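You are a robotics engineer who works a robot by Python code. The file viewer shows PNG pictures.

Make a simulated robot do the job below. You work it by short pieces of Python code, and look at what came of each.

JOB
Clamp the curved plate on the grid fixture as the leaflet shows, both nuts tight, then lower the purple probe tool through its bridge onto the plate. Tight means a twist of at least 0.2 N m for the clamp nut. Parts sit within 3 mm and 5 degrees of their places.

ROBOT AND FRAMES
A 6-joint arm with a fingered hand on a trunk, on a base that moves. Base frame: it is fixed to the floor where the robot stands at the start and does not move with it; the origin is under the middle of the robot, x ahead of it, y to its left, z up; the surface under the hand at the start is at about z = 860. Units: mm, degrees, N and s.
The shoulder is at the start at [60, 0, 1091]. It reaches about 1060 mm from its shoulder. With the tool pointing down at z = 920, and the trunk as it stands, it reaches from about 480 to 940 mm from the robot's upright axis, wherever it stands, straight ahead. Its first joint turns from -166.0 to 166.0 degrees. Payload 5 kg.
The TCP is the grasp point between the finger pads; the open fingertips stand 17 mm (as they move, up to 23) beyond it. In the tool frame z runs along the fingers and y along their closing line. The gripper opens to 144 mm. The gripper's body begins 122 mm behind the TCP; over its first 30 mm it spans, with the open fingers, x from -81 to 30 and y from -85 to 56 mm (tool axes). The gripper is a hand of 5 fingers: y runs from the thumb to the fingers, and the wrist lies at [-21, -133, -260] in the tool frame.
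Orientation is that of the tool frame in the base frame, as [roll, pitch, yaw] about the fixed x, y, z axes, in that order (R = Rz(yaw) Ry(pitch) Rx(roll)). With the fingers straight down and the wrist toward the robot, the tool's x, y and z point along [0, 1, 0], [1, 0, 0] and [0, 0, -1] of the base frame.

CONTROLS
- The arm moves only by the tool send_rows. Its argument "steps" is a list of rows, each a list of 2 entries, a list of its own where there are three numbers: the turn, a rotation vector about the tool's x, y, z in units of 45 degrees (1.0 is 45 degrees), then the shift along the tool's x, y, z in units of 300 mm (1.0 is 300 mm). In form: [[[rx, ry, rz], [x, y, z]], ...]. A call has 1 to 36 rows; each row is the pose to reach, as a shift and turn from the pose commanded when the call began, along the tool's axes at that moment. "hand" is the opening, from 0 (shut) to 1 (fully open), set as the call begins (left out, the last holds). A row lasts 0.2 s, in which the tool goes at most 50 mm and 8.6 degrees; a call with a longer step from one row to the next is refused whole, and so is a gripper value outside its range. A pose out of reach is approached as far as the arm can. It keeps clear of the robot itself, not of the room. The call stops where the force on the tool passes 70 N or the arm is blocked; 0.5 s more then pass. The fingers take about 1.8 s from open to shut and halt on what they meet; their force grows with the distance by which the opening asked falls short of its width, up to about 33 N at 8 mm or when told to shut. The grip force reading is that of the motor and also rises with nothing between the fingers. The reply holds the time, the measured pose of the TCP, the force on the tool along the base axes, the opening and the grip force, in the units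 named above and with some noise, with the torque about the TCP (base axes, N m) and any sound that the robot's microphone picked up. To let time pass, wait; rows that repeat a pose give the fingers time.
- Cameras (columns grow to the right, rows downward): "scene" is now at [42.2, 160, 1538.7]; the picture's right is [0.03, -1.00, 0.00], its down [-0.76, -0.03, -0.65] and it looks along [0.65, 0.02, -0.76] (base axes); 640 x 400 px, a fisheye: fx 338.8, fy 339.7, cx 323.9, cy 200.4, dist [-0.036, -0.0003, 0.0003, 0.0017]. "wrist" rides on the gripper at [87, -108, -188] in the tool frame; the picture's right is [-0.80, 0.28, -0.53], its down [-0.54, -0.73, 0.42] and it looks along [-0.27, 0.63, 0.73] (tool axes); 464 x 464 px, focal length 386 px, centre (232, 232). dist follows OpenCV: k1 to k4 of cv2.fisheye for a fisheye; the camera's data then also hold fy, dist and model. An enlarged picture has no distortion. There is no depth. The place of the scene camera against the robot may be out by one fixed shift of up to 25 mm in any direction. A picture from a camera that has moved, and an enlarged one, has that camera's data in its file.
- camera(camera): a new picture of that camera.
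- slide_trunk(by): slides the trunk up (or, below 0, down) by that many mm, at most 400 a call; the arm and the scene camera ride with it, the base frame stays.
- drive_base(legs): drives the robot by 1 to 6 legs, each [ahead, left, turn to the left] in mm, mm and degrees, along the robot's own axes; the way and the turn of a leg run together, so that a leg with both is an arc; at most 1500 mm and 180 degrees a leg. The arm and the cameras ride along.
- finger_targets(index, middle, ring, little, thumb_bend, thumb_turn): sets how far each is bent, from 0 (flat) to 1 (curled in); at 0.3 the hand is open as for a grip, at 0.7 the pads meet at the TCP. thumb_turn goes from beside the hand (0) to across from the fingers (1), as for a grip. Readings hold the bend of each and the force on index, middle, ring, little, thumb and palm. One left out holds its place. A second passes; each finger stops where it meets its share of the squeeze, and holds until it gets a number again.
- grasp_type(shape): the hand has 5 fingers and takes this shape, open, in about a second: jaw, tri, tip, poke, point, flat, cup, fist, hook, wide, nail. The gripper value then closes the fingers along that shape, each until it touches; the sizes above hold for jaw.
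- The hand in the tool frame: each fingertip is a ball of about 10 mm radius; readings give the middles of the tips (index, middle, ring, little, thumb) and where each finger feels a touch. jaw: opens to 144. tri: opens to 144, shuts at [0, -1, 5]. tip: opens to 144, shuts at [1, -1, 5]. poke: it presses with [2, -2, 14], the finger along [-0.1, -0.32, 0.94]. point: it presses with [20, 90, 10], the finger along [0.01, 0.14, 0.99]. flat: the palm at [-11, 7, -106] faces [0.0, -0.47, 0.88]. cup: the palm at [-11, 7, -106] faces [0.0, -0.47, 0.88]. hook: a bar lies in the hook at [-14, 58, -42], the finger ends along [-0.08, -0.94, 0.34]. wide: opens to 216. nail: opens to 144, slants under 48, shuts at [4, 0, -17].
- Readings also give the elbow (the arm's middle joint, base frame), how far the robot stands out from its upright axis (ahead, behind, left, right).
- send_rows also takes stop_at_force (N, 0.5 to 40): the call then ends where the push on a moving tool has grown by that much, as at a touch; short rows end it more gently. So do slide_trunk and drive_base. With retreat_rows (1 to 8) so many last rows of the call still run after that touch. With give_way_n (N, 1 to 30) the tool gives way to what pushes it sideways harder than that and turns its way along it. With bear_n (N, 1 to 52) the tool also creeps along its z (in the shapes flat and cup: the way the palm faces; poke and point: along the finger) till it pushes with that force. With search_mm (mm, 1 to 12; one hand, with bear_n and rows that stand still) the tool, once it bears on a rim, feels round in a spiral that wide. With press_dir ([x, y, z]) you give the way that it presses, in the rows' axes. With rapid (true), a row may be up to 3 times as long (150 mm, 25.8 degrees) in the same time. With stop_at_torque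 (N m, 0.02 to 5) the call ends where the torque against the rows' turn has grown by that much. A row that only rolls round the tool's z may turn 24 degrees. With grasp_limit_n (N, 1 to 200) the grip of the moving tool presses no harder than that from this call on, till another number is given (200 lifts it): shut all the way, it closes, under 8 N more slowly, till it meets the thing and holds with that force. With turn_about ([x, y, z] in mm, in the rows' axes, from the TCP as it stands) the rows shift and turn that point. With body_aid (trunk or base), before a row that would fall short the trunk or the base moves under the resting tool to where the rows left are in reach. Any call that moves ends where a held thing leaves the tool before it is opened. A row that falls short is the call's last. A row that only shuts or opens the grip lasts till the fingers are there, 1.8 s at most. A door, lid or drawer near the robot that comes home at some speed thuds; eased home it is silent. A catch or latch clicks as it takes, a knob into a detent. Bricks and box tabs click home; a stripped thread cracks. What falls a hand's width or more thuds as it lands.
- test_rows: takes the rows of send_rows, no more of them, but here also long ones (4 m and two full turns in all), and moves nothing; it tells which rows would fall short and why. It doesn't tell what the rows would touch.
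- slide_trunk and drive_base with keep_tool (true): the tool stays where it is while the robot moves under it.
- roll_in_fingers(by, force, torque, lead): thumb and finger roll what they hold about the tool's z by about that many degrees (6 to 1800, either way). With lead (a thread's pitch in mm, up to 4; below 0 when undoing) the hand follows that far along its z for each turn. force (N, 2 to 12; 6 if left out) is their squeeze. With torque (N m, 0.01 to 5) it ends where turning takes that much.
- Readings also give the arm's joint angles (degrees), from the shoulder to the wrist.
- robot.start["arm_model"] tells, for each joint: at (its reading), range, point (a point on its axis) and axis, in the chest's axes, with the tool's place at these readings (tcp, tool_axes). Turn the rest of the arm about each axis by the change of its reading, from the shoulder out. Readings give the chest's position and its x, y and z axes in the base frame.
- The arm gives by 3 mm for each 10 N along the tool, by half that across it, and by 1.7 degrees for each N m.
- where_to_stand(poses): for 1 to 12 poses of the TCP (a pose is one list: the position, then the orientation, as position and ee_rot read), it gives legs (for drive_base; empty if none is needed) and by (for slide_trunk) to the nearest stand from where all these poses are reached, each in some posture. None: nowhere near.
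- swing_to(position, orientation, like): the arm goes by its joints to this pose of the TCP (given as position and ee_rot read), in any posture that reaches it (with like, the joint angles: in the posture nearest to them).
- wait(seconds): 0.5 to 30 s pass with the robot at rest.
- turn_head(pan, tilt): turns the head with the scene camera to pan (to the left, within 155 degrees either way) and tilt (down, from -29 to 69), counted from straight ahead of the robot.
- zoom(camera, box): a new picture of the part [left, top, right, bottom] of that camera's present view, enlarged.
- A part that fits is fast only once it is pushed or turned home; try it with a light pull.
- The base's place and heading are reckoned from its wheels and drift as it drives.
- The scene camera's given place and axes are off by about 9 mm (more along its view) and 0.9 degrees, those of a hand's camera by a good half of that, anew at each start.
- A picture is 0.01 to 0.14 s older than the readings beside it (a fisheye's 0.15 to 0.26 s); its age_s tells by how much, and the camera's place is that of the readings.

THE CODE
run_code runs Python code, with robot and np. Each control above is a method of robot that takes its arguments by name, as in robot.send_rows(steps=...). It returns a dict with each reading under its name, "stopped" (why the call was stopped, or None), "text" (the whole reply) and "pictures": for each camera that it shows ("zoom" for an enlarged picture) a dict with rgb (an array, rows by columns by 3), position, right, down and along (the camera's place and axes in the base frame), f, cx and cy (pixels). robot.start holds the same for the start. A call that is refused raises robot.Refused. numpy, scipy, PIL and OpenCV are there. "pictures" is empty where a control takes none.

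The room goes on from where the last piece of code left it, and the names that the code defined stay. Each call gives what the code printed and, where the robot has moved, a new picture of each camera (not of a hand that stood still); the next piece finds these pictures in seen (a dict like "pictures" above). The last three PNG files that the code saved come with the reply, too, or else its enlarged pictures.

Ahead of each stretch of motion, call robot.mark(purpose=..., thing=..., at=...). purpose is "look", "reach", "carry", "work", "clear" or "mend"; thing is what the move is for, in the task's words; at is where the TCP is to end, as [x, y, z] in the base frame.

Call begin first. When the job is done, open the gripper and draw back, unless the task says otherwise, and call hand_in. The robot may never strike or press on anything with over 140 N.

Request:
begin()

```text
The code runs in /workdir/runs/start0.
time_s: 0.0
position: [534.1, 66.2, 1114.4]
ee_rot: [-180.0, 0.0, 89.9]
contact_force: [0.3, 0.4, -0.7]
ft_torque: [-0.06, 0.04, -0.01]
gripper_width: 143.7
gripper_force: 0.0
shape: jaw
bend: [0.3, 0.3, 0.3, 0.3, 0.3, 0.97]
finger forces: [0.0, 0.0, 0.0, 0.0, 0.1, 0.0]
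fingertips: [[8.9, 81.4, 4.9], [-16.4, 81.5, 5.4], [-38.3, 83.3, -0.1], [-60.9, 80.0, -26.3], [-0.1, -83.4, 3.2]]
joint angles: [-7.2, -16.6, 0.0, 121.2, -18.7, 45.1, -0.5]
elbow: [-3.3, -7.7, 1440.1]
trunk travel left (down, up): [-500.0, 90.0]
robot x, y, heading: [-1.9, -3.3, -0.0]
stands out: [642.0, 319.0, 319.0, 319.0]
chest position: [-0.3, -0.2, 1091.4]
chest axes: [[1.0, 0.0, -0.0004], [0.0, 1.0, -0.0005], [0.0004, 0.0005, 1.0]]
head pan, tilt: [1.9, 49.7]
at 0 s; pictures: scene, wrist
```

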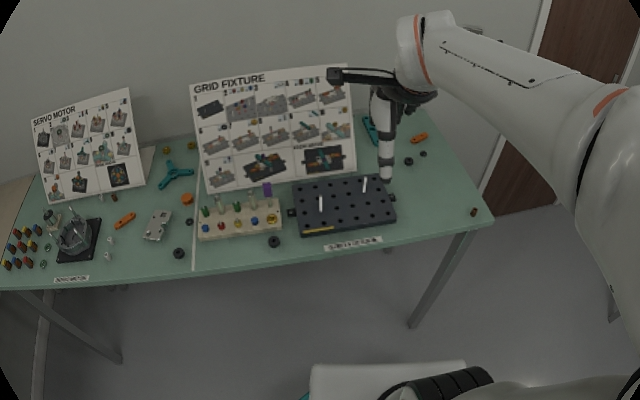

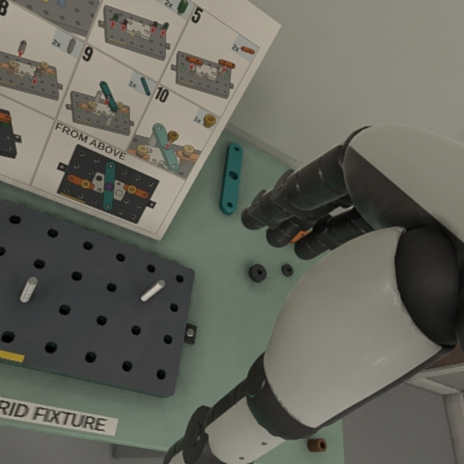

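```python
from PIL import Image
import os
print(robot.start.keys())
print(robot.start['arm_model'])
for k,v in robot.start['pictures'].items():
    print(k,{a:(b if a!='rgb' else b.shape) for a,b in v.items()})
def zoom(cam,box,name):
    r=robot.zoom(camera=cam,box=box)
    p=r['pictures']['zoom']
    Image.fromarray(p['rgb']).save(name)
    return p
z1=zoom('scene',[185,55,365,200],'z1.png')
print({a:(b if a!='rgb' else b.shape) for a,b in z1.items()})
z2=zoom('scene',[180,160,320,260],'z2.png')
z3=zoom('scene',[280,100,500,260],'z3.png')
```

```text
dict_keys(['stopped', 'text', 'time_s', 'position', 'ee_rot', 'contact_force', 'ft_torque', 'gripper_width', 'gripper_force', 'shape', 'bend', 'finger forces', 'fingertips', 'joint angles', 'elbow', 'trunk travel left (down, up)', 'robot x, y, heading', 'stands out', 'chest position', 'chest axes', 'head pan, tilt', 'pictures', 'arm_model'])
{'at': [-7.24, -16.6, 0.0, 121.22, -18.66, 45.12, -0.53], 'range': [[-164.0, 164.0], [-84.0, 118.0], [0.0, 0.0], [2.0, 147.0], [-164.0, 164.0], [-164.0, 164.0], [-172.0, 172.0]], 'point': [[59.6, -0.5, -171.4], [59.6, -0.6, 0.3], [29.5, -4.4, 101.9], [-3.6, -8.8, 350.4], [132.2, 8.5, 355.2], [400.0, 42.6, 285.0], [442.2, 42.7, 229.1]], 'axis': [[0.0004, 0.0005, -1.0], [-0.1261, 0.992, 0.0005], [0.0, 0.0, 0.0], [-0.1261, 0.992, 0.0005], [0.96, 0.1222, -0.2518], [0.3075, 0.8663, -0.3936], [0.6022, 0.0008, -0.7983]], 'slides': [False, False, False, False, False, False, False], 'tcp': [533.5, 64.2, 24.8], 'tool_axes': [[-0.0002, 1.0, 0.0009], [1.0, 0.0002, 0.0005], [0.0005, 0.0009, -1.0]]}
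scene {'position': array([  42.2,  160. , 1538.7]), 'right': array([ 3.350e-02, -9.994e-01,  5.000e-04]), 'down': array([-0.7628, -0.0259, -0.6461]), 'along': array([ 0.6458,  0.0213, -0.7632]), 'f': 338.8, 'cx': 323.9, 'cy': 200.4, 'fy': 339.7, 'dist': array([-0.036 , -0.0003,  0.0003,  0.0017]), 'model': 'fisheye', 'age_s': 0.194, 'rgb': (400, 640, 3)}
wrist {'position': array([ 427.1,  154.3, 1302.3]), 'right': array([ 0.2834, -0.7975,  0.5326]), 'down': array([-0.7261, -0.5412, -0.424 ]), 'along': array([ 0.6264, -0.2666, -0.7325]), 'f': 386.0, 'cx': 232.0, 'cy': 232.0, 'age_s': 0.039, 'rgb': (464, 464, 3)}
{'position': array([  42.2,  160. , 1538.7]), 'right': array([ 3.350e-02, -9.994e-01,  5.000e-04]), 'down': array([-0.7628, -0.0259, -0.6461]), 'along': array([ 0.6458,  0.0213, -0.7632]), 'f': 1058.7, 'cx': 501.2, 'cy': 582.4, 'age_s': 0.194, 'rgb': (640, 640, 3)}
at 0 s; pictures: z1.png, z2.png, z3.png
```

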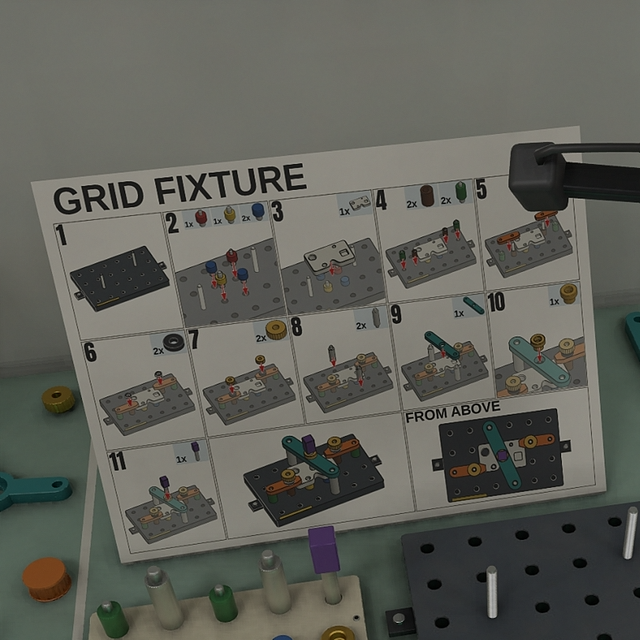

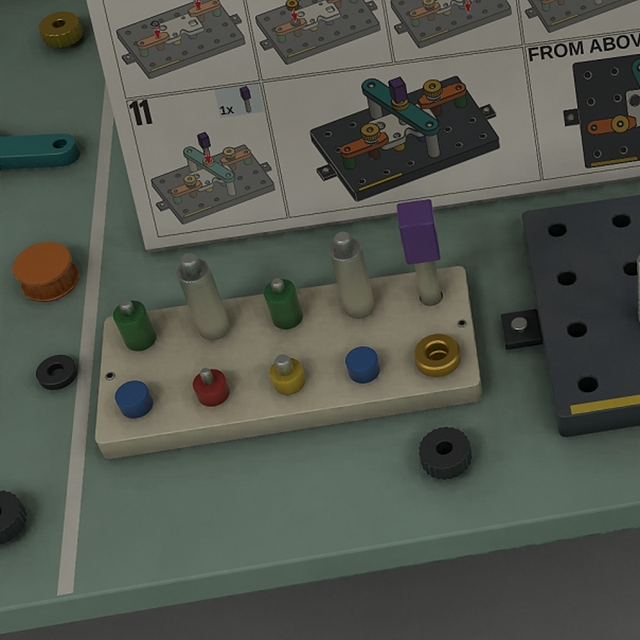

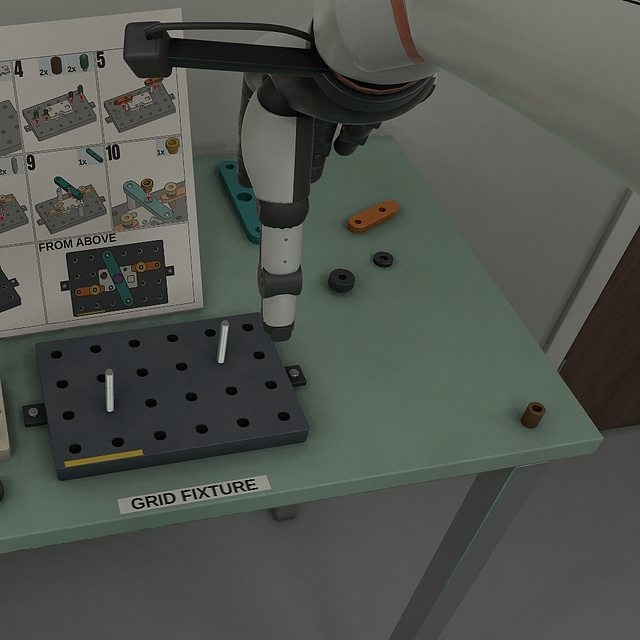

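```python
z=zoom('scene',[218,80,298,130],'z1.png')
z=zoom('scene',[278,72,358,125],'z2.png')
z=zoom('scene',[195,112,275,165],'z3.png')
```

```text
at 0 s; pictures: z1.png, z2.png, z3.png
```

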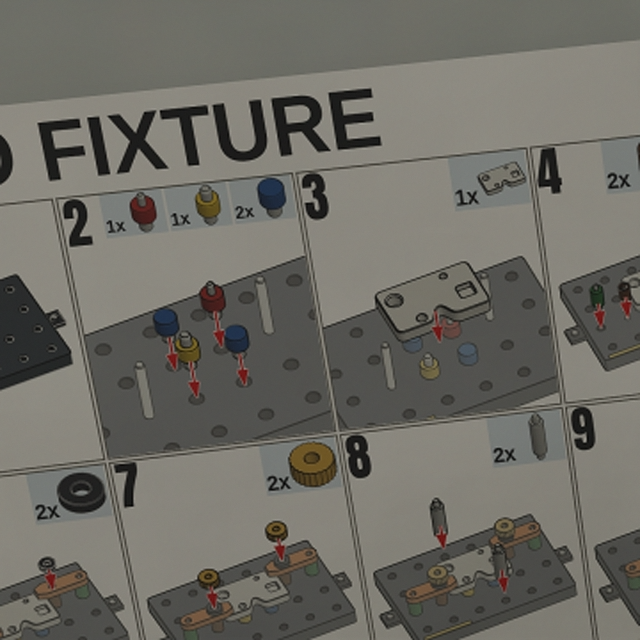

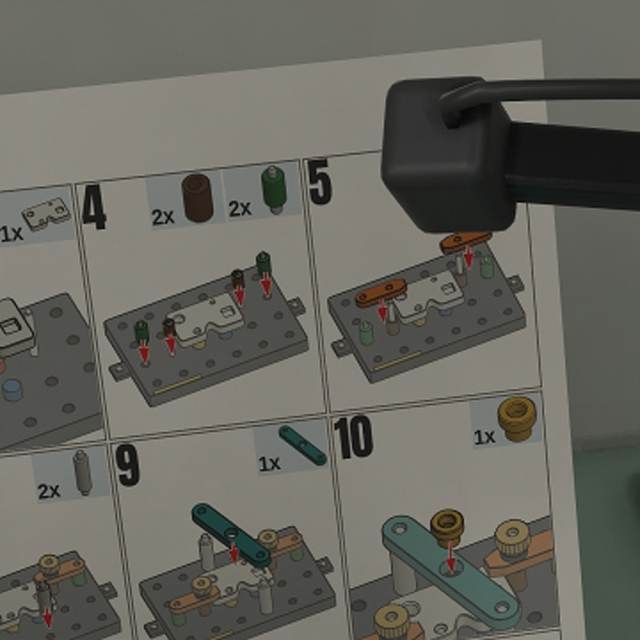

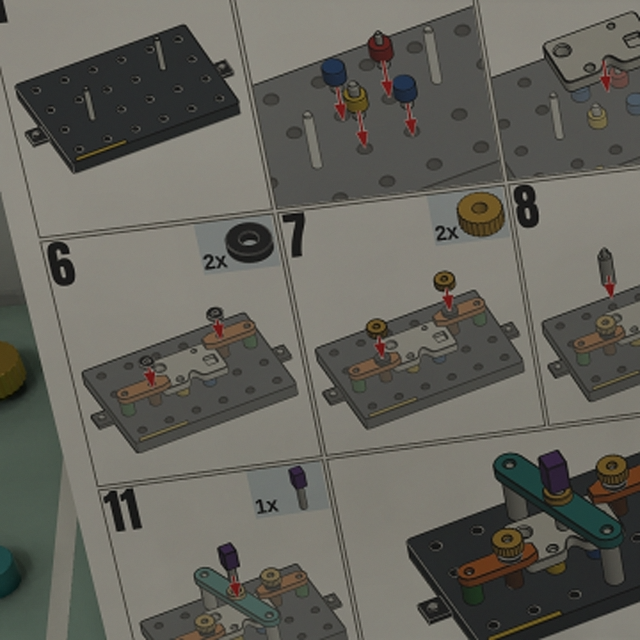

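```python
z=zoom('scene',[272,105,358,160],'z1.png')
z=zoom('scene',[200,140,300,195],'z2.png')
z=zoom('wrist',[40,110,180,250],'z3.png')
```

```text
at 0 s; pictures: z1.png, z2.png, z3.png
```

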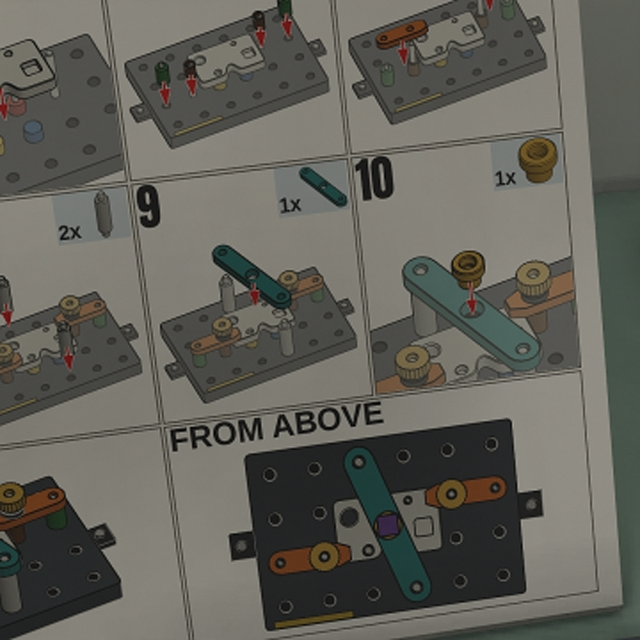

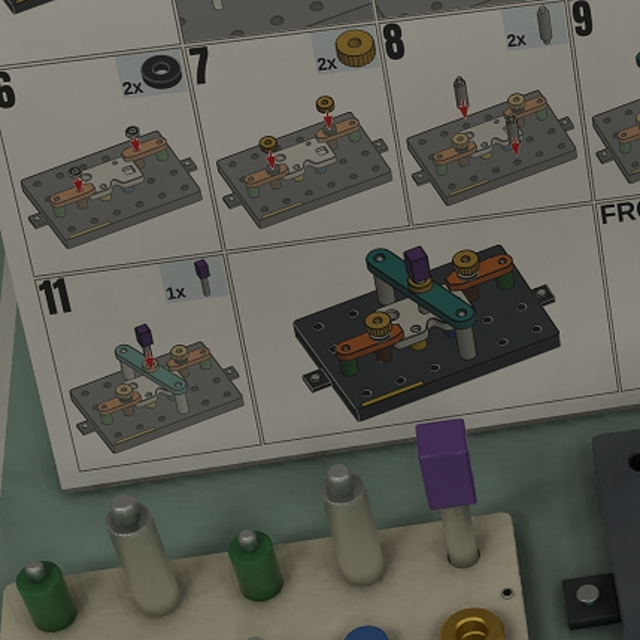

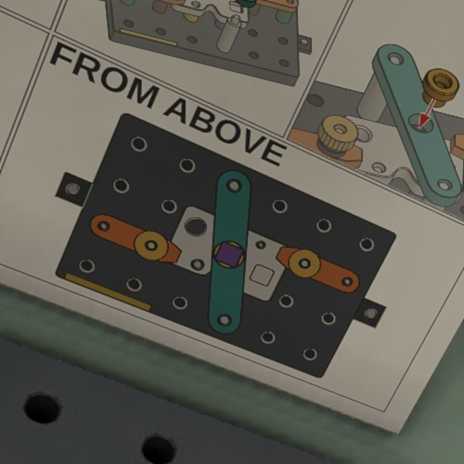

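```python
z=zoom('scene',[100,130,220,250],'z1.png')
z=zoom('scene',[80,190,200,290],'z2.png')
z=zoom('scene',[0,80,150,290],'z3.png')
```

```text
at 0 s; pictures: z1.png, z2.png, z3.png
```

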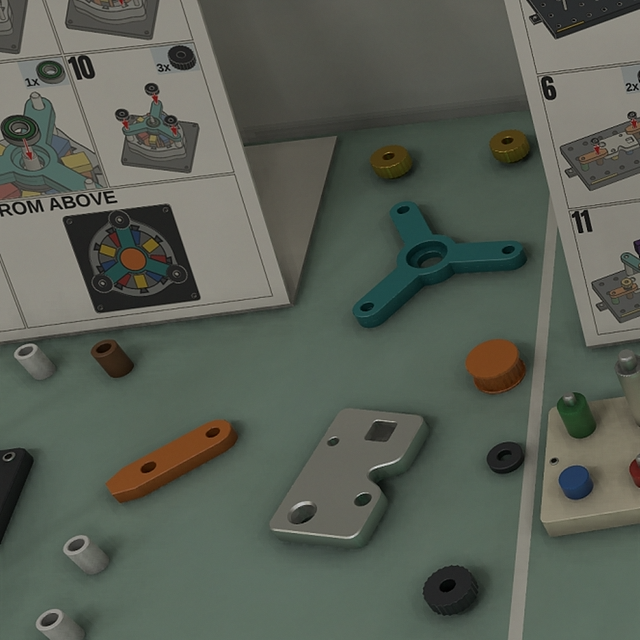

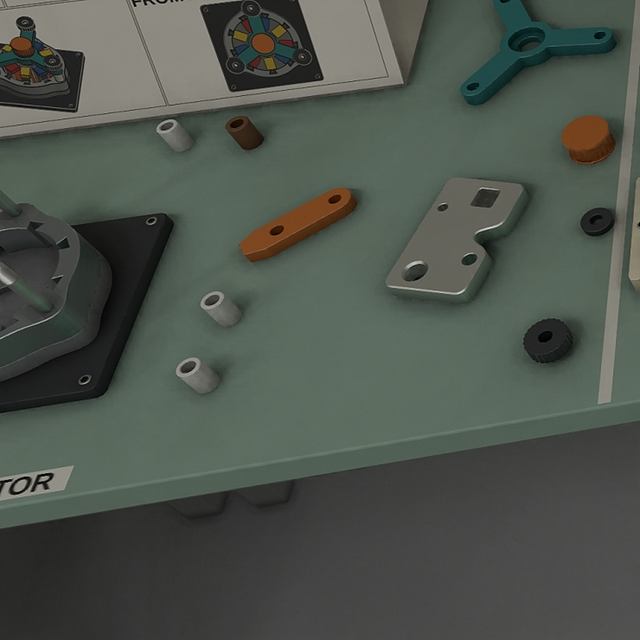

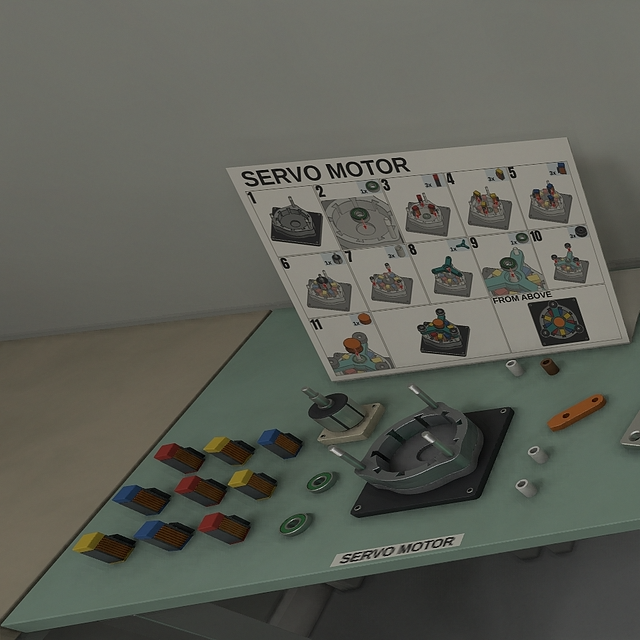

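```python
import cv2, pickle
from scipy.spatial.transform import Rotation as Rot
from scipy.optimize import least_squares
np.set_printoptions(precision=2,suppress=True,linewidth=160)
def camR(p): return np.array([p['right'],p['down'],p['along']],float).T
def ray(p,u,v):
    if p.get('model')=='fisheye':
        K=np.array([[p['f'],0,p['cx']],[0,p['fy'],p['cy']],[0,0,1.]])
        q=cv2.fisheye.undistortPoints(np.array([[[u,v]]],float),K,np.array(p['dist'],float))[0,0]
        d=np.array([q[0],q[1],1.])
    else: d=np.array([(u-p['cx'])/p['f'],(v-p['cy'])/p['f'],1.])
    d=camR(p)@d
    return d/np.linalg.norm(d)
def onz(p,u,v,z):
    d=ray(p,u,v); o=np.array(p['position'],float)
    return o+d*(z-o[2])/d[2]
def proj(p,X):
    X=np.atleast_2d(np.array(X,float)); c=(X-np.array(p['position']))@camR(p)
    if p.get('model')=='fisheye':
        K=np.array([[p['f'],0,p['cx']],[0,p['fy'],p['cy']],[0,0,1.]])
        return cv2.fisheye.distortPoints((c[:,:2]/c[:,2:])[None],K,np.array(p['dist'],float))[0]
    return c[:,:2]/c[:,2:]*p['f']+[p['cx'],p['cy']]
S0=robot.start['pictures']['scene']; W0=robot.start['pictures']['wrist']
for n,(u,v) in dict(plate=(157,225),sleeveL=(114,198),sleeveR=(473,213),clampL=(125,220),clampR=(420,138),washL=(190,221),washR=(423,154),nut1=(167,151),nut2=(192,149),bridge=(370,128),fixFL=(300,238),fixFR=(397,224),trayFL=(199,241),trayFR=(282,230),tabFR=(494,222),leafL=(208,195),leafR=(357,171)).items():
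    print(n,onz(S0,u,v,860))
zf=zoom('scene',[285,150,405,260],'z1.png')
zw=zoom('wrist',[0,180,240,420],'z2.png')
zw2=zoom('wrist',[190,130,350,290],'z3.png')
for q in (zf,zw,zw2): print({a:(b if a!='rgb' else b.shape) for a,b in q.items()})
```

```text
plate [513.99 628.44 860.  ]
sleeveL [604.14 829.44 860.  ]
sleeveR [ 585.26 -231.    860.  ]
clampL [523.81 746.09 860.  ]
clampR [ 894.02 -126.57  860.  ]
washL [533.26 530.78 860.  ]
washR [ 815.12 -122.29  860.  ]
nut1 [813.67 708.43 860.  ]
nut2 [820.4  615.25 860.  ]
bridge [933.57  37.43 860.  ]
fixFL [496.   232.62 860.  ]
fixFR [544.94  -8.12 860.  ]
trayFL [472.68 487.97 860.  ]
trayFR [517.75 278.91 860.  ]
tabFR [ 554.91 -290.21  860.  ]
leafL [625.19 502.03 860.  ]
leafR [729.21  88.28 860.  ]
{'position': array([  42.2,  160. , 1538.7]), 'right': array([ 0.03, -1.  ,  0.  ]), 'down': array([-0.76, -0.03, -0.65]), 'along': array([ 0.65,  0.02, -0.76]), 'f': 1757.7, 'cx': 204.8, 'cy': 294.7, 'age_s': 0.194, 'rgb': (640, 640, 3)}
{'position': array([ 427.1,  154.3, 1302.3]), 'right': array([ 0.28, -0.8 ,  0.53]), 'down': array([-0.73, -0.54, -0.42]), 'along': array([ 0.63, -0.27, -0.73]), 'f': 746.3, 'cx': 448.5, 'cy': 100.5, 'age_s': 0.039, 'rgb': (464, 464, 3)}
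{'position': array([ 427.1,  154.3, 1302.3]), 'right': array([ 0.28, -0.8 ,  0.53]), 'down': array([-0.73, -0.54, -0.42]), 'along': array([ 0.63, -0.27, -0.73]), 'f': 1119.5, 'cx': 121.8, 'cy': 295.8, 'age_s': 0.039, 'rgb': (464, 464, 3)}
at 0 s; pictures: z1.png, z2.png, z3.png
```

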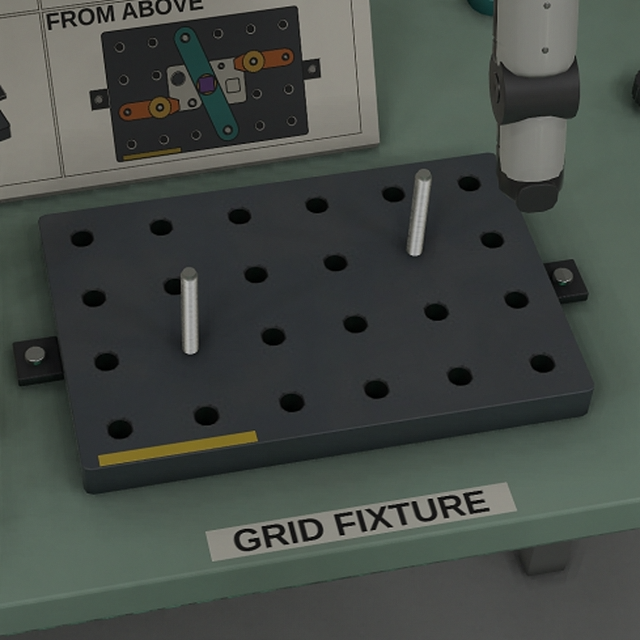

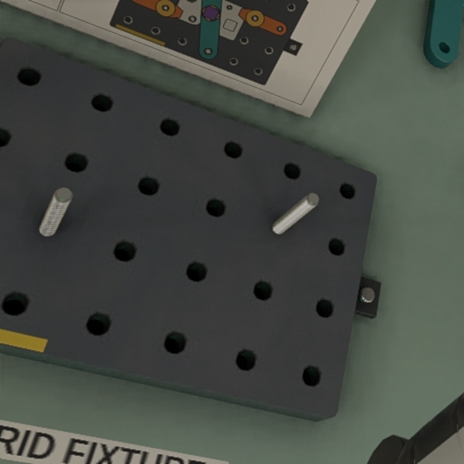

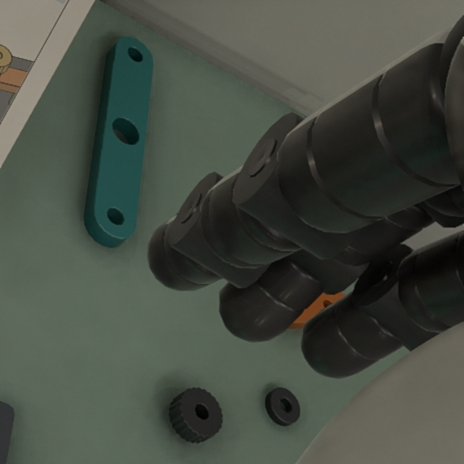

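```python
def darkcen(p,u,v,r=18):
    g=p['rgb'].astype(float).mean(2); H,W=g.shape
    u0,v0=int(round(u)),int(round(v)); x0,y0=max(u0-r,0),max(v0-r,0)
    sub=cv2.GaussianBlur(g[y0:v0+r+1,x0:u0+r+1],(0,0),0.8)
    bg=np.median(np.r_[sub[0],sub[-1],sub[:,0],sub[:,-1]]); lo=sub.min()
    m=(sub<bg-0.35*(bg-lo)).astype(np.uint8)
    cs,_=cv2.findContours(m,cv2.RETR_EXTERNAL,cv2.CHAIN_APPROX_NONE)
    c=max(cs,key=cv2.contourArea); e=cv2.fitEllipse(c)
    return np.array(e[0])+[x0,y0], e[1]
hs={(0,3):(82,238),(1,3):(161,227),(2,3):(239,216),(3,3):(316,205),(4,3):(393,194),(5,3):(469,183),(0,2):(93,298),(2,2):(255,274),(3,2):(335,262),(5,2):(492,240),(0,1):(106,361),(2,1):(273,336),(3,1):(355,324),(4,1):(436,311),(5,1):(516,299),(0,0):(119,428),(1,0):(205,415),(2,0):(291,402),(3,0):(375,389),(4,0):(459,376),(5,0):(541,363)}
hw={(0,3):(29,76),(1,3):(101,102),(2,3):(169,127),(3,3):(232,149),(4,3):(291,171),(5,3):(347,190),(1,2):(76,162),(2,2):(148,186),(3,2):(215,208),(5,2):(336,246),(2,1):(124,251),(3,1):(196,271),(4,1):(262,290),(5,1):(324,308),(1,0):(15,303),(2,0):(98,324),(3,0):(174,342),(4,0):(245,360),(5,0):(311,376)}
hs={k:darkcen(zf,*v)[0] for k,v in hs.items()}; hw={k:darkcen(zw,*v)[0] for k,v in hw.items()}
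def gridpt(g,i,j,pitch=40,dz=0):
    a=np.radians(g[3]); u=np.array([np.sin(a),-np.cos(a),0]); v=np.array([np.cos(a),np.sin(a),0])
    return np.array(g[:3])+u*(i-2.5)*pitch+v*(j-1.5)*pitch+[0,0,dz]
for p,h in ((zf,hs),(zw,hw)):
  for pitch in (36,38,40):
    f=lambda g: np.concatenate([proj(p,gridpt(g,*k,pitch))[0]-v for k,v in h.items()])
    r=least_squares(f,[590,120,880,11]); print(pitch,r.x,np.sqrt(np.mean(r.fun**2)))
```

```text
36 [536.48 132.77 953.53  12.86] 0.48867099257056335
38 [563.94 131.26 921.03  12.86] 0.4886709925705675
40 [591.4  129.75 888.52  12.86] 0.4886709925705577
36 [579.17 129.91 918.12  12.7 ] 0.14187525774386858
38 [587.62 128.55 896.78  12.7 ] 0.1418752577438772
40 [596.07 127.2  875.44  12.7 ] 0.1418752577438785
at 0 s; pictures: none, as the robot has not moved
```

```python
print('grid leaflet')
BL=onz(z1,121,564,860); BR=onz(z1,607,491,860); print(BL,BR,np.linalg.norm(BL-BR))
for z in (1040,1060,1080,1100,1120):
    a=onz(z1,31,181,z); b=onz(z1,580,126,z); print(z,a,b,np.linalg.norm(a-b))
zs=zoom('scene',[0,80,150,290],'z3.png')
BL2=onz(zs,331,381,860); BR2=onz(zs,631,343,860); print(BL2,BR2,np.linalg.norm(BL2-BR2))
for z in (1040,1060,1080,1100,1120):
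    a=onz(zs,226,167,z); b=onz(zs,568,138,z); print(z,a,b,np.linalg.norm(a-b))
zl=zoom('scene',[100,130,220,250],'z1.png')
print('table back',onz(zl,350,137,860),onz(zl,520,113,860),'servo stand back',onz(zl,337,137,860))
zr=zoom('scene',[280,100,500,260],'z2.png')
print('table',onz(zr,385,135,860),onz(zr,602,437,860),onz(zr,0,541,860))
AM=robot.start['arm_model']
def fk(q,chest=None):
    R=np.eye(3); t=np.zeros(3); pts=[]
    for i in range(7):
        ax=np.array(AM['axis'][i],float); p=np.array(AM['point'][i],float)
        pts.append(R@p+t)
        if i==2: continue
        Ri=Rot.from_rotvec(ax/np.linalg.norm(ax)*np.radians(q[i]-AM['at'][i])).as_matrix()
        t=R@(p-Ri@p)+t; R=R@Ri
    return R@np.array(AM['tcp'])+t, R@np.array(AM['tool_axes']).T, np.array(pts)
print(fk(AM['at']))
print(robot.start['text'])
```

```text
grid leaflet
[626.04 503.48 860.  ] [728.22  86.76 860.  ] 429.0700472794449
1040 [ 927.27  616.88 1040.  ] [1047.7   116.86 1040.  ] 514.3179987585529
1060 [ 891.77  598.56 1060.  ] [1007.37  118.59 1060.  ] 493.6916503022244
1080 [ 856.28  580.24 1080.  ] [ 967.05  120.32 1080.  ] 473.0653018458959
1100 [ 820.78  561.91 1100.  ] [ 926.72  122.05 1100.  ] 452.4389533895672
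1120 [ 785.29  543.59 1120.  ] [ 886.4   123.78 1120.  ] 431.8126049332387
[ 565.38 1143.46  860.  ] [658.02 723.89 860.  ] 429.67000283556195
1040 [ 852.23 1379.35 1040.  ] [ 961.62  877.71 1040.  ] 513.4283664131685
1060 [ 819.74 1330.45 1060.  ] [ 924.75  848.93 1060.  ] 492.83769601360314
1080 [ 787.26 1281.55 1080.  ] [ 887.88  820.15 1080.  ] 472.2470256140375
1100 [ 754.77 1232.65 1100.  ] [ 851.    791.36 1100.  ] 451.6563552144718
1120 [ 722.29 1183.75 1120.  ] [ 814.13  762.58 1120.  ] 431.06568481490604
table back [844.13 755.02 860.  ] [879.12 626.66 860.  ] servo stand back [843.77 765.53 860.  ]
table [1066. -168.  860.] [ 562.82 -294.89  860.  ] [428.65 276.47 860.  ]
(array([533.5,  64.2,  24.8]), array([[-0.,  1.,  0.],
       [ 1.,  0.,  0.],
       [ 0.,  0., -1.]]), array([[  59.6,   -0.5, -171.4],
       [  59.6,   -0.6,    0.3],
       [  29.5,   -4.4,  101.9],
       [  -3.6,   -8.8,  350.4],
       [ 132.2,    8.5,  355.2],
       [ 400. ,   42.6,  285. ],
       [ 442.2,   42.7,  229.1]]))
time_s: 0.0
position: [534.1, 66.2, 1114.4]
ee_rot: [-180.0, 0.0, 89.9]
contact_force: [0.3, 0.4, -0.7]
ft_torque: [-0.06, 0.04, -0.01]
gripper_width: 143.7
gripper_force: 0.0
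shape: jaw
bend: [0.3, 0.3, 0.3, 0.3, 0.3, 0.97]
finger forces: [0.0, 0.0, 0.0, 0.0, 0.1, 0.0]
fingertips: [[8.9, 81.4, 4.9], [-16.4, 81.5, 5.4], [-38.3, 83.3, -0.1], [-60.9, 80.0, -26.3], [-0.1, -83.4, 3.2]]
joint angles: [-7.2, -16.6, 0.0, 121.2, -18.7, 45.1, -0.5]
elbow: [-3.3, -7.7, 1440.1]
trunk travel left (down, up): [-500.0, 90.0]
robot x, y, heading: [-1.9, -3.3, -0.0]
stands out: [642.0, 319.0, 319.0, 319.0]
chest position: [-0.3, -0.2, 1091.4]
chest axes: [[1.0, 0.0, -0.0004], [0.0, 1.0, -0.0005], [0.0004, 0.0005, 1.0]]
head pan, tilt: [1.9, 49.7]
at 0 s; pictures: z3.png, z1.png, z2.png
```

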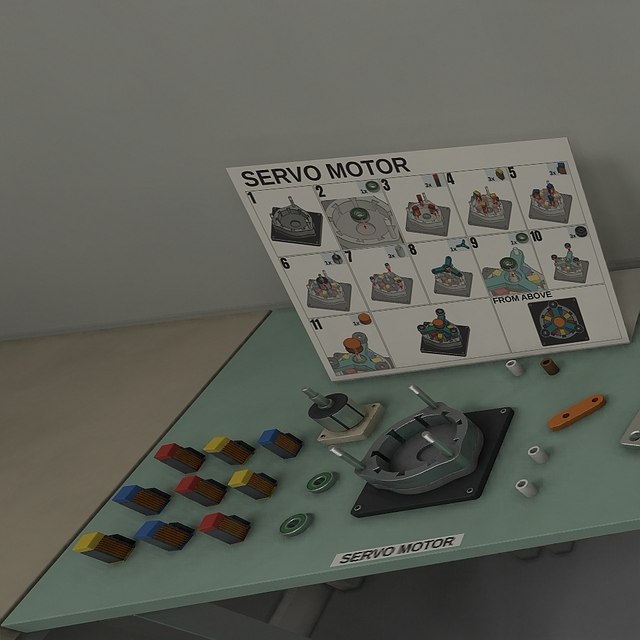

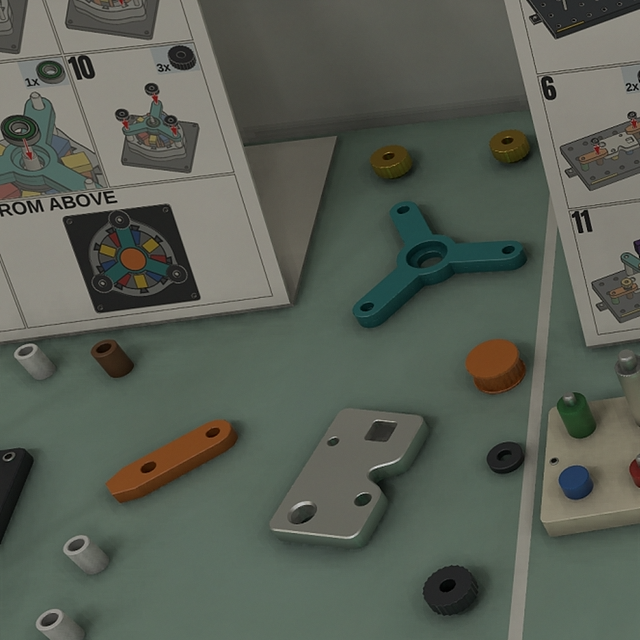

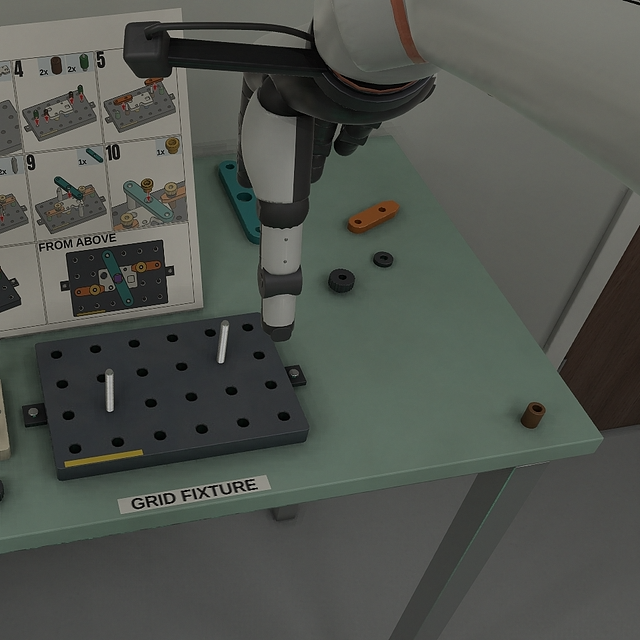

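```python
def Rdown(psi):
    # psi: heading of the tool's y (thumb -> fingers) in the base frame
    a=np.radians(psi); y=np.array([np.cos(a),np.sin(a),0]); z=np.array([0,0,-1.]); return np.array([np.cross(y,z),y,z]).T
LO=np.array([r[0] for r in AM['range']]); HI=np.array([r[1] for r in AM['range']]); IDX=[0,1,3,4,5,6]
def ik(P,R,q0,it=60):
    q=np.array(q0,float)
    for _ in range(it):
        p,Rc,_p=fk(q); e=np.r_[P-p,300*Rot.from_matrix(R@Rc.T).as_rotvec()]
        if np.linalg.norm(e)<0.05: break
        J=np.zeros((6,6))
        for k,i in enumerate(IDX):
            qq=q.copy(); qq[i]+=0.05; p2,R2,_p=fk(qq); J[:,k]=np.r_[p2-p,300*Rot.from_matrix(R2@Rc.T).as_rotvec()]/0.05
        dq=np.linalg.solve(J.T@J+0.02*np.eye(6),J.T@e); m=np.abs(dq).max()
        if m>15: dq*=15/m
        q[IDX]+=dq; q=np.clip(q,LO,HI)
    return q,np.linalg.norm(e)
def hd(a,b): d=b-a; return np.degrees(np.arctan2(d[1],d[0]))
a=onz(zr,351,225,870); b=onz(zr,397,205,870); print('clampR nose,heel',a,b,hd(a,b),np.linalg.norm(a-b))
a=onz(zl,113,490,870); b=onz(zl,234,424,870); print('clampL nose,heel',a,b,hd(a,b),np.linalg.norm(a-b))
a=onz(zw2,135,54,870); b=onz(zw2,115,215,870); print('bridge',a,b,hd(b,a),np.linalg.norm(a-b))
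a=onz(zl,272,530,868); b=onz(zl,342,408,868); c=onz(zl,430,415,868); print('plate',a,b,c,hd(a,b),np.linalg.norm(a-b),np.linalg.norm(b-c))
poses=dict(tray1=(490,455,895,13),tray2=(520,340,895,13),fix1=(570,225,900,13),fix2=(638,35,900,13),fixhi=(570,150,1000,13),plate=(512,622,868,85),sleeveL=(598,822,872,13),sleeveR=(580,-228,872,-15),clampL=(520,742,868,-143),clampR=(885,-125,868,25),washL=(533,530,868,13),washR=(813,-122,868,0),nut1=(808,703,870,60),nut2=(815,610,870,50),bridge=(930,35,870,70),bridgeP=(596,127,950,121),bridgeP2=(596,127,950,-59))
for b in ((0,250,0),(40,250,0),(60,200,0),(80,250,0)):
    print(b)
    for n,(x,y,z,ps) in poses.items():
        q=np.array(AM['at']); P=np.array([x-b[0],y-b[1],z-1091.4-b[2]]); 
        for t in np.linspace(0,1,7)[1:]:
            q,e=ik(np.array(AM['tcp'])*(1-t)+P*t,Rdown(ps*t),q,12 if t<1 else 40)
        print('  ',n,np.round(q[IDX]),round(e,1))
```

```text
clampR nose,heel [863.09 -91.92 870.  ] [ 902.99 -153.34  870.  ] -56.997773227503565 73.2442017057181
clampL nose,heel [489.46 763.59 870.  ] [543.65 710.9  870.  ] -44.198995136631225 75.57710930100471
bridge [962.89  45.92 870.  ] [842.2   17.77 870.  ] 13.128270015657762 123.92550952507675
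plate [464.76 652.91 868.  ] [560.78 647.06 868.  ] [556.92 586.85 868.  ] -3.4877674136762864 96.19673530881389 60.33206966547379
(0, 250, 0)
   tray1 [-27.   2. 138. -68.  11.  74.] 0.0
   tray2 [ -7.   1. 139.  49.   6. -57.] 0.0
   fix1 [ 11.   8. 130.  57.  19. -85.] 0.0
   fix2 [ 30.  25. 105.  42.  37. -93.] 0.0
   fixhi [ 21.   1. 121.  30.  37. -73.] 0.0
   plate [ -27.   28.  107.   44.   44. -112.] 0.0
   sleeveL [-52.  48.  71. -50.  43.  54.] 0.0
   sleeveR [ 50.  38.  88.  36.  34. -79.] 0.0
   clampL [ -51.   83.   17. -164.  164.  -87.] 876.4
   clampR [ 32.  84.   6.   8.  80. -84.] 68.8
   washL [-33.  15. 126. -77.  15.  86.] 0.0
   washR [ 32.  63.  46.  15.  50. -61.] 0.0
   nut1 [-25.  83.   8.   4.  70. -61.] 6.8
   nut2 [-20.  61.  48.  15.  48. -59.] 0.0
   bridge [  22.   74.   26.   11.   88. -123.] 112.4
   bridgeP [  20.   42.   69.  -19.  121. -172.] 70.0
   bridgeP2 [  2.  10. 118. -62.  48.  80.] 0.0
(40, 250, 0)
   tray1 [-30.  -4. 144. -73.  13.  81.] 0.0
   tray2 [ -8.  -5. 146.  50.   5. -57.] 0.0
   fix1 [ 12.   2. 136.  61.  19. -90.] 0.0
   fix2 [ 33.  21. 112.  45.  37. -99.] 0.0
   fixhi [ 23.  -5. 127.  31.  38. -76.] 0.0
   plate [ -29.   23.  114.   48.   41. -114.] 0.0
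   sleeveL [-54.  44.  78. -53.  42.  61.] 0.0
   sleeveR [ 53.  35.  94.  40.  34. -86.] 0.0
   clampL [ -53.   90.    2. -164.  164.  -96.] 881.3
   clampR [ 34.  76.  22.  13.  75. -88.] 38.1
   washL [-37.  11. 132. -84.  16.  95.] 0.0
   washR [ 34.  55.  60.  22.  44. -67.] 0.0
   nut1 [-26.  63.  44.  15.  52. -63.] 0.0
   nut2 [-21.  53.  63.  21.  40. -61.] 0.0
   bridge [  23.   85.    5.    2.  107. -124.] 95.2
   bridgeP [  21.   36.   80.  -17.  116. -172.] 68.6
   bridgeP2 [  3.   5. 125. -63.  47.  81.] 0.0
(60, 200, 0)
   tray1 [-40.  -2. 142. -76.  19.  87.] 0.0
   tray2 [-18.  -6. 147. -52.   5.  54.] 1.3
   fix1 [  4.  -2. 141.  62.  13. -82.] 0.0
   fix2 [ 29.  15. 120.  50.  32. -99.] 0.0
   fixhi [ 17. -11. 133.  28.  35. -67.] 0.0
   plate [ -36.   25.  112.   50.   37. -108.] 0.0
   sleeveL [-58.  49.  69. -53.  48.  59.] 0.0
   sleeveR [ 52.  28. 105.  47.  30. -91.] 0.0
   clampL [ -57.   88.    5. -164.  164.  -86.] 861.4
   clampR [ 31.  78.  17.  11.  78. -87.] 0.0
   washL [-44.  13. 129. -80.  22.  94.] 0.0
   washR [ 31.  47.  74.  27.  37. -68.] 0.0
   nut1 [-31.  65.  40.  12.  51. -57.] 0.0
   nut2 [-25.  53.  63.  18.  38. -54.] 0.0
   bridge [  21.   84.    7.    3.  106. -123.] 63.6
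   bridgeP [  17.   30.   89.  -12.  110. -172.] 41.6
   bridgeP2 [ -5.   2. 128. -64.  51.  86.] 0.0
(80, 250, 0)
   tray1 [-34.  -9. 147. -75.  16.  84.] 36.2
   tray2 [ -9. -12. 147.  36.   5. -41.] 69.9
   fix1 [ 14.  -3. 143.  63.  20. -94.] 0.0
   fix2 [  35.   16.  118.   48.   37. -104.] 0.0
   fixhi [ 26. -11. 133.  31.  40. -80.] 0.0
   plate [ -32.   19.  120.   53.   38. -115.] 0.0
   sleeveL [-57.  41.  84. -57.  42.  67.] 0.0
   sleeveR [ 57.  32.  99.  43.  35. -92.] 0.0
   clampL [-51.  71.  31. -54. 152. 132.] 0.0
   clampR [ 35.  86.   3.   7.  87. -90.] 9.6
   washL [-41.   7. 137. -88.  19. 100.] 0.0
   washR [ 36.  49.  71.  27.  41. -73.] 0.0
   nut1 [-28.  55.  60.  20.  44. -64.] 0.0
   nut2 [-22.  46.  75.  26.  35. -63.] 0.0
   bridge [  24.   84.    7.    2.  109. -127.] 64.1
   bridgeP [  22.   30.   89.  -16.  112. -172.] 70.2
   bridgeP2 [  3.  -1. 132. -64.  46.  83.] 0.0
at 0 s; pictures: none, as the robot has not moved
```

```python
poses['clampR']=(883,-123,868,33); poses['clampL']=(517,737,868,-134); poses['bridge']=(903,32,868,103); poses['plate']=(512,620,868,86)
def trace(b,x,y,z,ps,q=None):
    q=np.array(AM['at']); P=np.array([x-b[0],y-b[1],z-1091.4-b[2]])
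    for t in np.linspace(0,1,9)[1:]:
        q,e=ik(np.array(AM['tcp'])*(1-t)+P*t,Rdown(ps*t),q,10 if t<1 else 40)
    return q,e
for b in ((70,200,-120),(85,200,-150),(100,200,-200)):
    print(b)
    for n,(x,y,z,ps) in poses.items():
        if n.startswith('bridge'): continue
        q,e=trace(b,x,y,z,ps)
        print('  ',n,np.round(q[IDX]),round(e,1))
b=(175,-110,-120); print(b)
for n in ('bridge','bridgeP','tray2','fix1'):
    q,e=trace(b,*poses[n]); print('  ',n,np.round(q[IDX]),round(e,1))
```

```text
(70, 200, -120)
   tray1 [-41. -17. 136. -42.  36.  43.] 0.0
   tray2 [-19. -23. 141. -16.  29.   4.] 0.0
   fix1 [  5. -16. 135.  15.  32. -43.] 0.0
   fix2 [ 29.   4. 115.  28.  46. -81.] 0.0
   fixhi [ 18. -19. 122.  11.  54. -57.] 0.0
   plate [-36.  13. 109.  31.  49. -92.] 0.0
   sleeveL [-59.  41.  65. -50.  60.  46.] 0.0
   sleeveR [ 53.  17. 102.  27.  42. -75.] 0.0
   clampL [ -69.  118.    2. -131.  132. -172.] 620.5
   clampR [ 32.  69.  18.   6.  92. -95.] 19.2
   washL [-45.  -1. 125. -49.  34.  54.] 0.0
   washR [ 32.  38.  71.  16.  49. -61.] 0.0
   nut1 [-31.  59.  36.   4.  64. -54.] 0.0
   nut2 [-26.  45.  60.   8.  50. -49.] 0.0
(85, 200, -150)
   tray1 [-43. -21. 135. -41.  43.  38.] 0.0
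   tray2 [-20. -28. 140. -17.  36.   3.] 0.0
   fix1 [  5. -21. 134.  10.  38. -41.] 0.0
   fix2 [ 30.  -0. 115.  24.  50. -79.] 0.0
   fixhi [ 18. -22. 121.   8.  60. -58.] 0.0
   plate [-37.   9. 109.  28.  51. -88.] 0.0
   sleeveL [-60.  39.  65. -50.  63.  45.] 0.0
   sleeveR [ 54.  14. 102.  24.  46. -74.] 0.0
   clampL [ -71.  118.    2. -129.  132. -172.] 624.4
   clampR [ 33.  65.  20.   6.  94. -96.] 13.6
   washL [-47.  -5. 125. -47.  39.  50.] 0.0
   washR [ 33.  34.  73.  14.  51. -61.] 0.0
   nut1 [-32.  54.  39.   3.  64. -53.] 0.0
   nut2 [-26.  41.  62.   7.  52. -48.] 0.0
(100, 200, -200)
   tray1 [-45. -25. 131. -41.  52.  32.] 0.0
   tray2 [-21. -32. 136. -20.  47.  -0.] 0.0
   fix1 [  5. -26. 131.   4.  48. -40.] 0.0
   fix2 [ 31.  -5. 112.  18.  58. -77.] 0.0
   fixhi [ 19. -24. 115.   3.  68. -58.] 0.0
   plate [-38.   5. 107.  22.  56. -83.] 0.0
   sleeveL [-61.  36.  62. -51.  69.  40.] 0.0
   sleeveR [ 55.  10.  99.  19.  53. -73.] 0.0
   clampL [ -74.  118.    2. -130.  136. -172.] 644.4
   clampR [ 34.  62.  19.   3.  99. -96.] 15.1
   washL [-48. -10. 122. -45.  48.  43.] 0.0
   washR [ 33.  31.  72.  11.  57. -61.] 0.0
   nut1 [-32.  51.  38.   0.  69. -52.] 0.0
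   nut2 [-27.  37.  61.   3.  57. -47.] 0.0
(175, -110, -120)
   bridge [  -1.   54.   45.    1.  110. -140.] 0.0
   bridgeP [ -17.    5.  106.    6.   98. -144.] 0.0
   tray2 [-68.   3. 117. -57.  54.  68.] 0.0
   fix1 [-54. -10. 129. -51.  44.  56.] 0.0
at 0 s; pictures: none, as the robot has not moved
```

```python
AX=np.array(AM['axis'],float); AX[IDX]/=np.linalg.norm(AX[IDX],axis=1)[:,None]; PT=np.array(AM['point'],float); AT=np.array(AM['at']); T0=np.array(AM['tcp']); R0=np.array(AM['tool_axes']).T
def rod(a,t):
    K=np.array([[0,-a[2],a[1]],[a[2],0,-a[0]],[-a[1],a[0],0]]); return np.eye(3)+np.sin(t)*K+(1-np.cos(t))*K@K
def fkj(q):
    R=np.eye(3); t=np.zeros(3); ps=[]; ax=[]
    for i in IDX:
        ps.append(R@PT[i]+t); ax.append(R@AX[i]); Ri=rod(AX[i],np.radians(q[i]-AT[i])); t=R@(PT[i]-Ri@PT[i])+t; R=R@Ri
    p=R@T0+t; ps=np.array(ps); ax=np.array(ax)
    J=np.r_[np.cross(ax,p-ps).T,300*ax.T]*np.pi/180
    return p,R@R0,J,ps
def ik(P,R,q0,it=60):
    q=np.array(q0,float)
    for _ in range(it):
        p,Rc,J,_p=fkj(q); e=np.r_[P-p,300*cv2.Rodrigues(R@Rc.T)[0].ravel()]
        if np.linalg.norm(e)<0.05: break
        dq=np.linalg.solve(J.T@J+0.02*np.eye(6),J.T@e); m=np.abs(dq).max()
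        if m>15: dq*=15/m
        q[IDX]+=dq; q=np.clip(q,LO,HI)
    return q,np.linalg.norm(e)
def path_ik(b,pts,q,n=12,verbose=False):
    out=[]
    for A,B in zip(pts[:-1],pts[1:]):
        for t in np.linspace(0,1,n+1)[1:]:
            s=np.array(A)*(1-t)+np.array(B)*t
            q,e=ik(s[:3]-[b[0],b[1],1091.4+b[2]],Rdown(s[3]),q,25); out.append(np.r_[q[IDX],e])
    return q,np.array(out)
for b in ((40,300,-100),(40,400,-100),(20,500,-100),(0,600,-100),(-20,700,-100),(20,500,0),(0,600,0),(-20,700,0)):
    q,e=trace(b,570,185,1000,13)
    for ps in (-134,226):
        q2,o=path_ik(b,[(570,185,1000,13),(517,737,960,ps),(517,737,868,ps)],q)
        print(b,ps,np.round(q[IDX]),np.round(o[-1]),'maxerr',o[:,-1].max().round(1),'minJ5',o[:,4].min().round())
```

```text
(40, 300, -100) -134 [ 26. -10. 117.  17.  54. -69.] [ -85.  118.    2. -138.  140. -172.  646.] maxerr 855.1 minJ5 42.0
(40, 300, -100) 226 [ 26. -10. 117.  17.  54. -69.] [ -51.   56.   42.  -71.  164. -172.  406.] maxerr 436.2 minJ5 63.0
(40, 400, -100) -134 [ 38.  -1. 109.  19.  62. -84.] [-42.  42.  67. -55. 138. 124.   0.] maxerr 28.0 minJ5 41.0
(40, 400, -100) 226 [ 38.  -1. 109.  19.  62. -84.] [ -44.   40.   70.  -52.  136. -172.  324.] maxerr 433.5 minJ5 72.0
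(20, 500, -100) -134 [ 45.  12.  93.  18.  69. -92.] [-34.  34.  80. -53. 128. 123.   0.] maxerr 0.0 minJ5 40.0
(20, 500, -100) 226 [ 45.  12.  93.  18.  69. -92.] [ -36.   31.   84.  -51.  127. -172.  329.] maxerr 405.0 minJ5 80.0
(0, 600, -100) -134 [ 50.  27.  73.  14.  78. -96.] [-25.  29.  88. -54. 121. 120.   0.] maxerr 0.0 minJ5 40.0
(0, 600, -100) 226 [ 50.  27.  73.  14.  78. -96.] [ -27.   26.   92.  -52.  120. -172.  349.] maxerr 416.4 minJ5 90.0
(-20, 700, -100) -134 [ 54.  48.  40.   6.  94. -98.] [-15.  27.  92. -57. 116. 115.   0.] maxerr 0.0 minJ5 40.0
(-20, 700, -100) 226 [ 54.  48.  40.   6.  94. -98.] [ -18.   22.   97.  -55.  115. -172.  375.] maxerr 439.2 minJ5 107.0
(20, 500, 0) -134 [ 45.  16. 102.  28.  57. -98.] [-34.  41.  84. -43. 111. 134.   0.] maxerr 0.0 minJ5 22.0
(20, 500, 0) 226 [ 45.  16. 102.  28.  57. -98.] [ -36.   39.   87.  -42.  111. -172.  278.] maxerr 324.2 minJ5 68.0
(0, 600, 0) -134 [  50.   30.   83.   22.   66. -101.] [-25.  37.  91. -46. 105. 130.   0.] maxerr 0.0 minJ5 24.0
(0, 600, 0) 226 [  50.   30.   83.   22.   66. -101.] [ -27.   34.   95.  -44.  104. -172.  297.] maxerr 343.7 minJ5 78.0
(-20, 700, 0) -134 [  54.   47.   54.   14.   79. -101.] [-15.  35.  95. -49. 101. 125.   0.] maxerr 0.0 minJ5 24.0
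(-20, 700, 0) 226 [  54.   47.   54.   14.   79. -101.] [ -17.   31.  100.  -48.  100. -172.  322.] maxerr 370.0 minJ5 92.0
at 0 s; pictures: none, as the robot has not moved
```

```python
ST={}
for n,box in dict(tray=[190,165,296,271],fix=[285,150,405,270],plate=[100,160,206,266],nuts=[130,110,236,216],right=[345,100,451,206],slR=[420,160,526,266]).items():
    ST['s0_'+n]=zoom('scene',box,'t_%s.png'%n)
ST['w0_fix']=zw; ST['w0_br']=zw2; ST['s0_zf']=zf
ST['w0_slR']=zoom('wrist',[270,384,350,464],'t_a.png')
ST['s0_hand']=zoom('scene',[330,60,470,200],'t_b.png')
Image.fromarray(ST['s0_tray']['rgb']).resize((1280,1280),Image.LANCZOS).save('t_c.png')
for b in ((30,460,-100),(35,440,-100),(30,460,-130)):
    q,e=trace(b,570,185,1000,13)
    q2,o=path_ik(b,[(570,185,1000,13),(520,500,980,-40),(517,737,940,-134),(517,737,868,-134)],q)
    print(b,np.round(o[-1]),'maxerr',o[:,-1].max().round(1),'J5',o[:,4].min().round(),o[:,4].max().round())
    for n,pz in dict(sleeveR=(580,-228,872,-45),tray1=(490,455,895,13),tray2=(520,340,895,13),fix=(596,127,900,13),fix2=(638,35,900,13),plate=(512,620,868,86),slL=(598,822,872,13)).items():
        q2,o=path_ik(b,[(570,185,1000,13),pz],q); print('   ',n,np.round(o[-1]))
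```

```text
(30, 460, -100) [-38.  37.  76. -53. 131. 125.   0.] maxerr 0.0 J5 41.0 147.0
    sleeveR [ 58.  53.  47.  -2.  51. -32.   0.]
    tray1 [ 11. -21. 142.  24.  32. -57.   0.]
    tray2 [ 29.  -9. 132.  33.  42. -84.   0.]
    fix [ 45.  20.  97.  26.  58. -98.   0.]
    fix2 [ 48.  35.  74.  20.  68. -97.   0.]
    plate [  -3.    7.  119.   26.   68. -127.    0.]
    slL [-39.  15. 108. -43.  32.  45.   0.]
(35, 440, -100) [-39.  38.  74. -53. 133. 125.   0.] maxerr 0.0 J5 41.0 150.0
    sleeveR [ 57.  49.  56.  -0.  46. -31.   0.]
    tray1 [  7. -22. 144.  20.  31. -50.   0.]
    tray2 [ 27. -11. 134.  32.  40. -81.   0.]
    fix [ 44.  17. 101.  27.  56. -97.   0.]
    fix2 [ 47.  32.  79.  21.  65. -97.   0.]
    plate [  -6.    6.  120.   28.   66. -125.    0.]
    slL [-41.  16. 106. -45.  33.  48.   0.]
(30, 460, -130) [-38.  35.  74. -57. 137. 120.   0.] maxerr 0.0 J5 46.0 157.0
    sleeveR [ 58.  53.  44.  -4.  55. -32.   0.]
    tray1 [ 11. -23. 140.  18.  37. -53.   0.]
    tray2 [ 29. -11. 130.  28.  46. -80.   0.]
    fix [ 45.  18.  95.  23.  62. -96.   0.]
    fix2 [ 48.  34.  72.  18.  71. -96.   0.]
    plate [  -3.    4.  117.   23.   72. -125.    0.]
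    slL [-39.  13. 106. -40.  35.  40.   0.]
at 0 s; pictures: t_a.png, t_b.png, t_c.png
```

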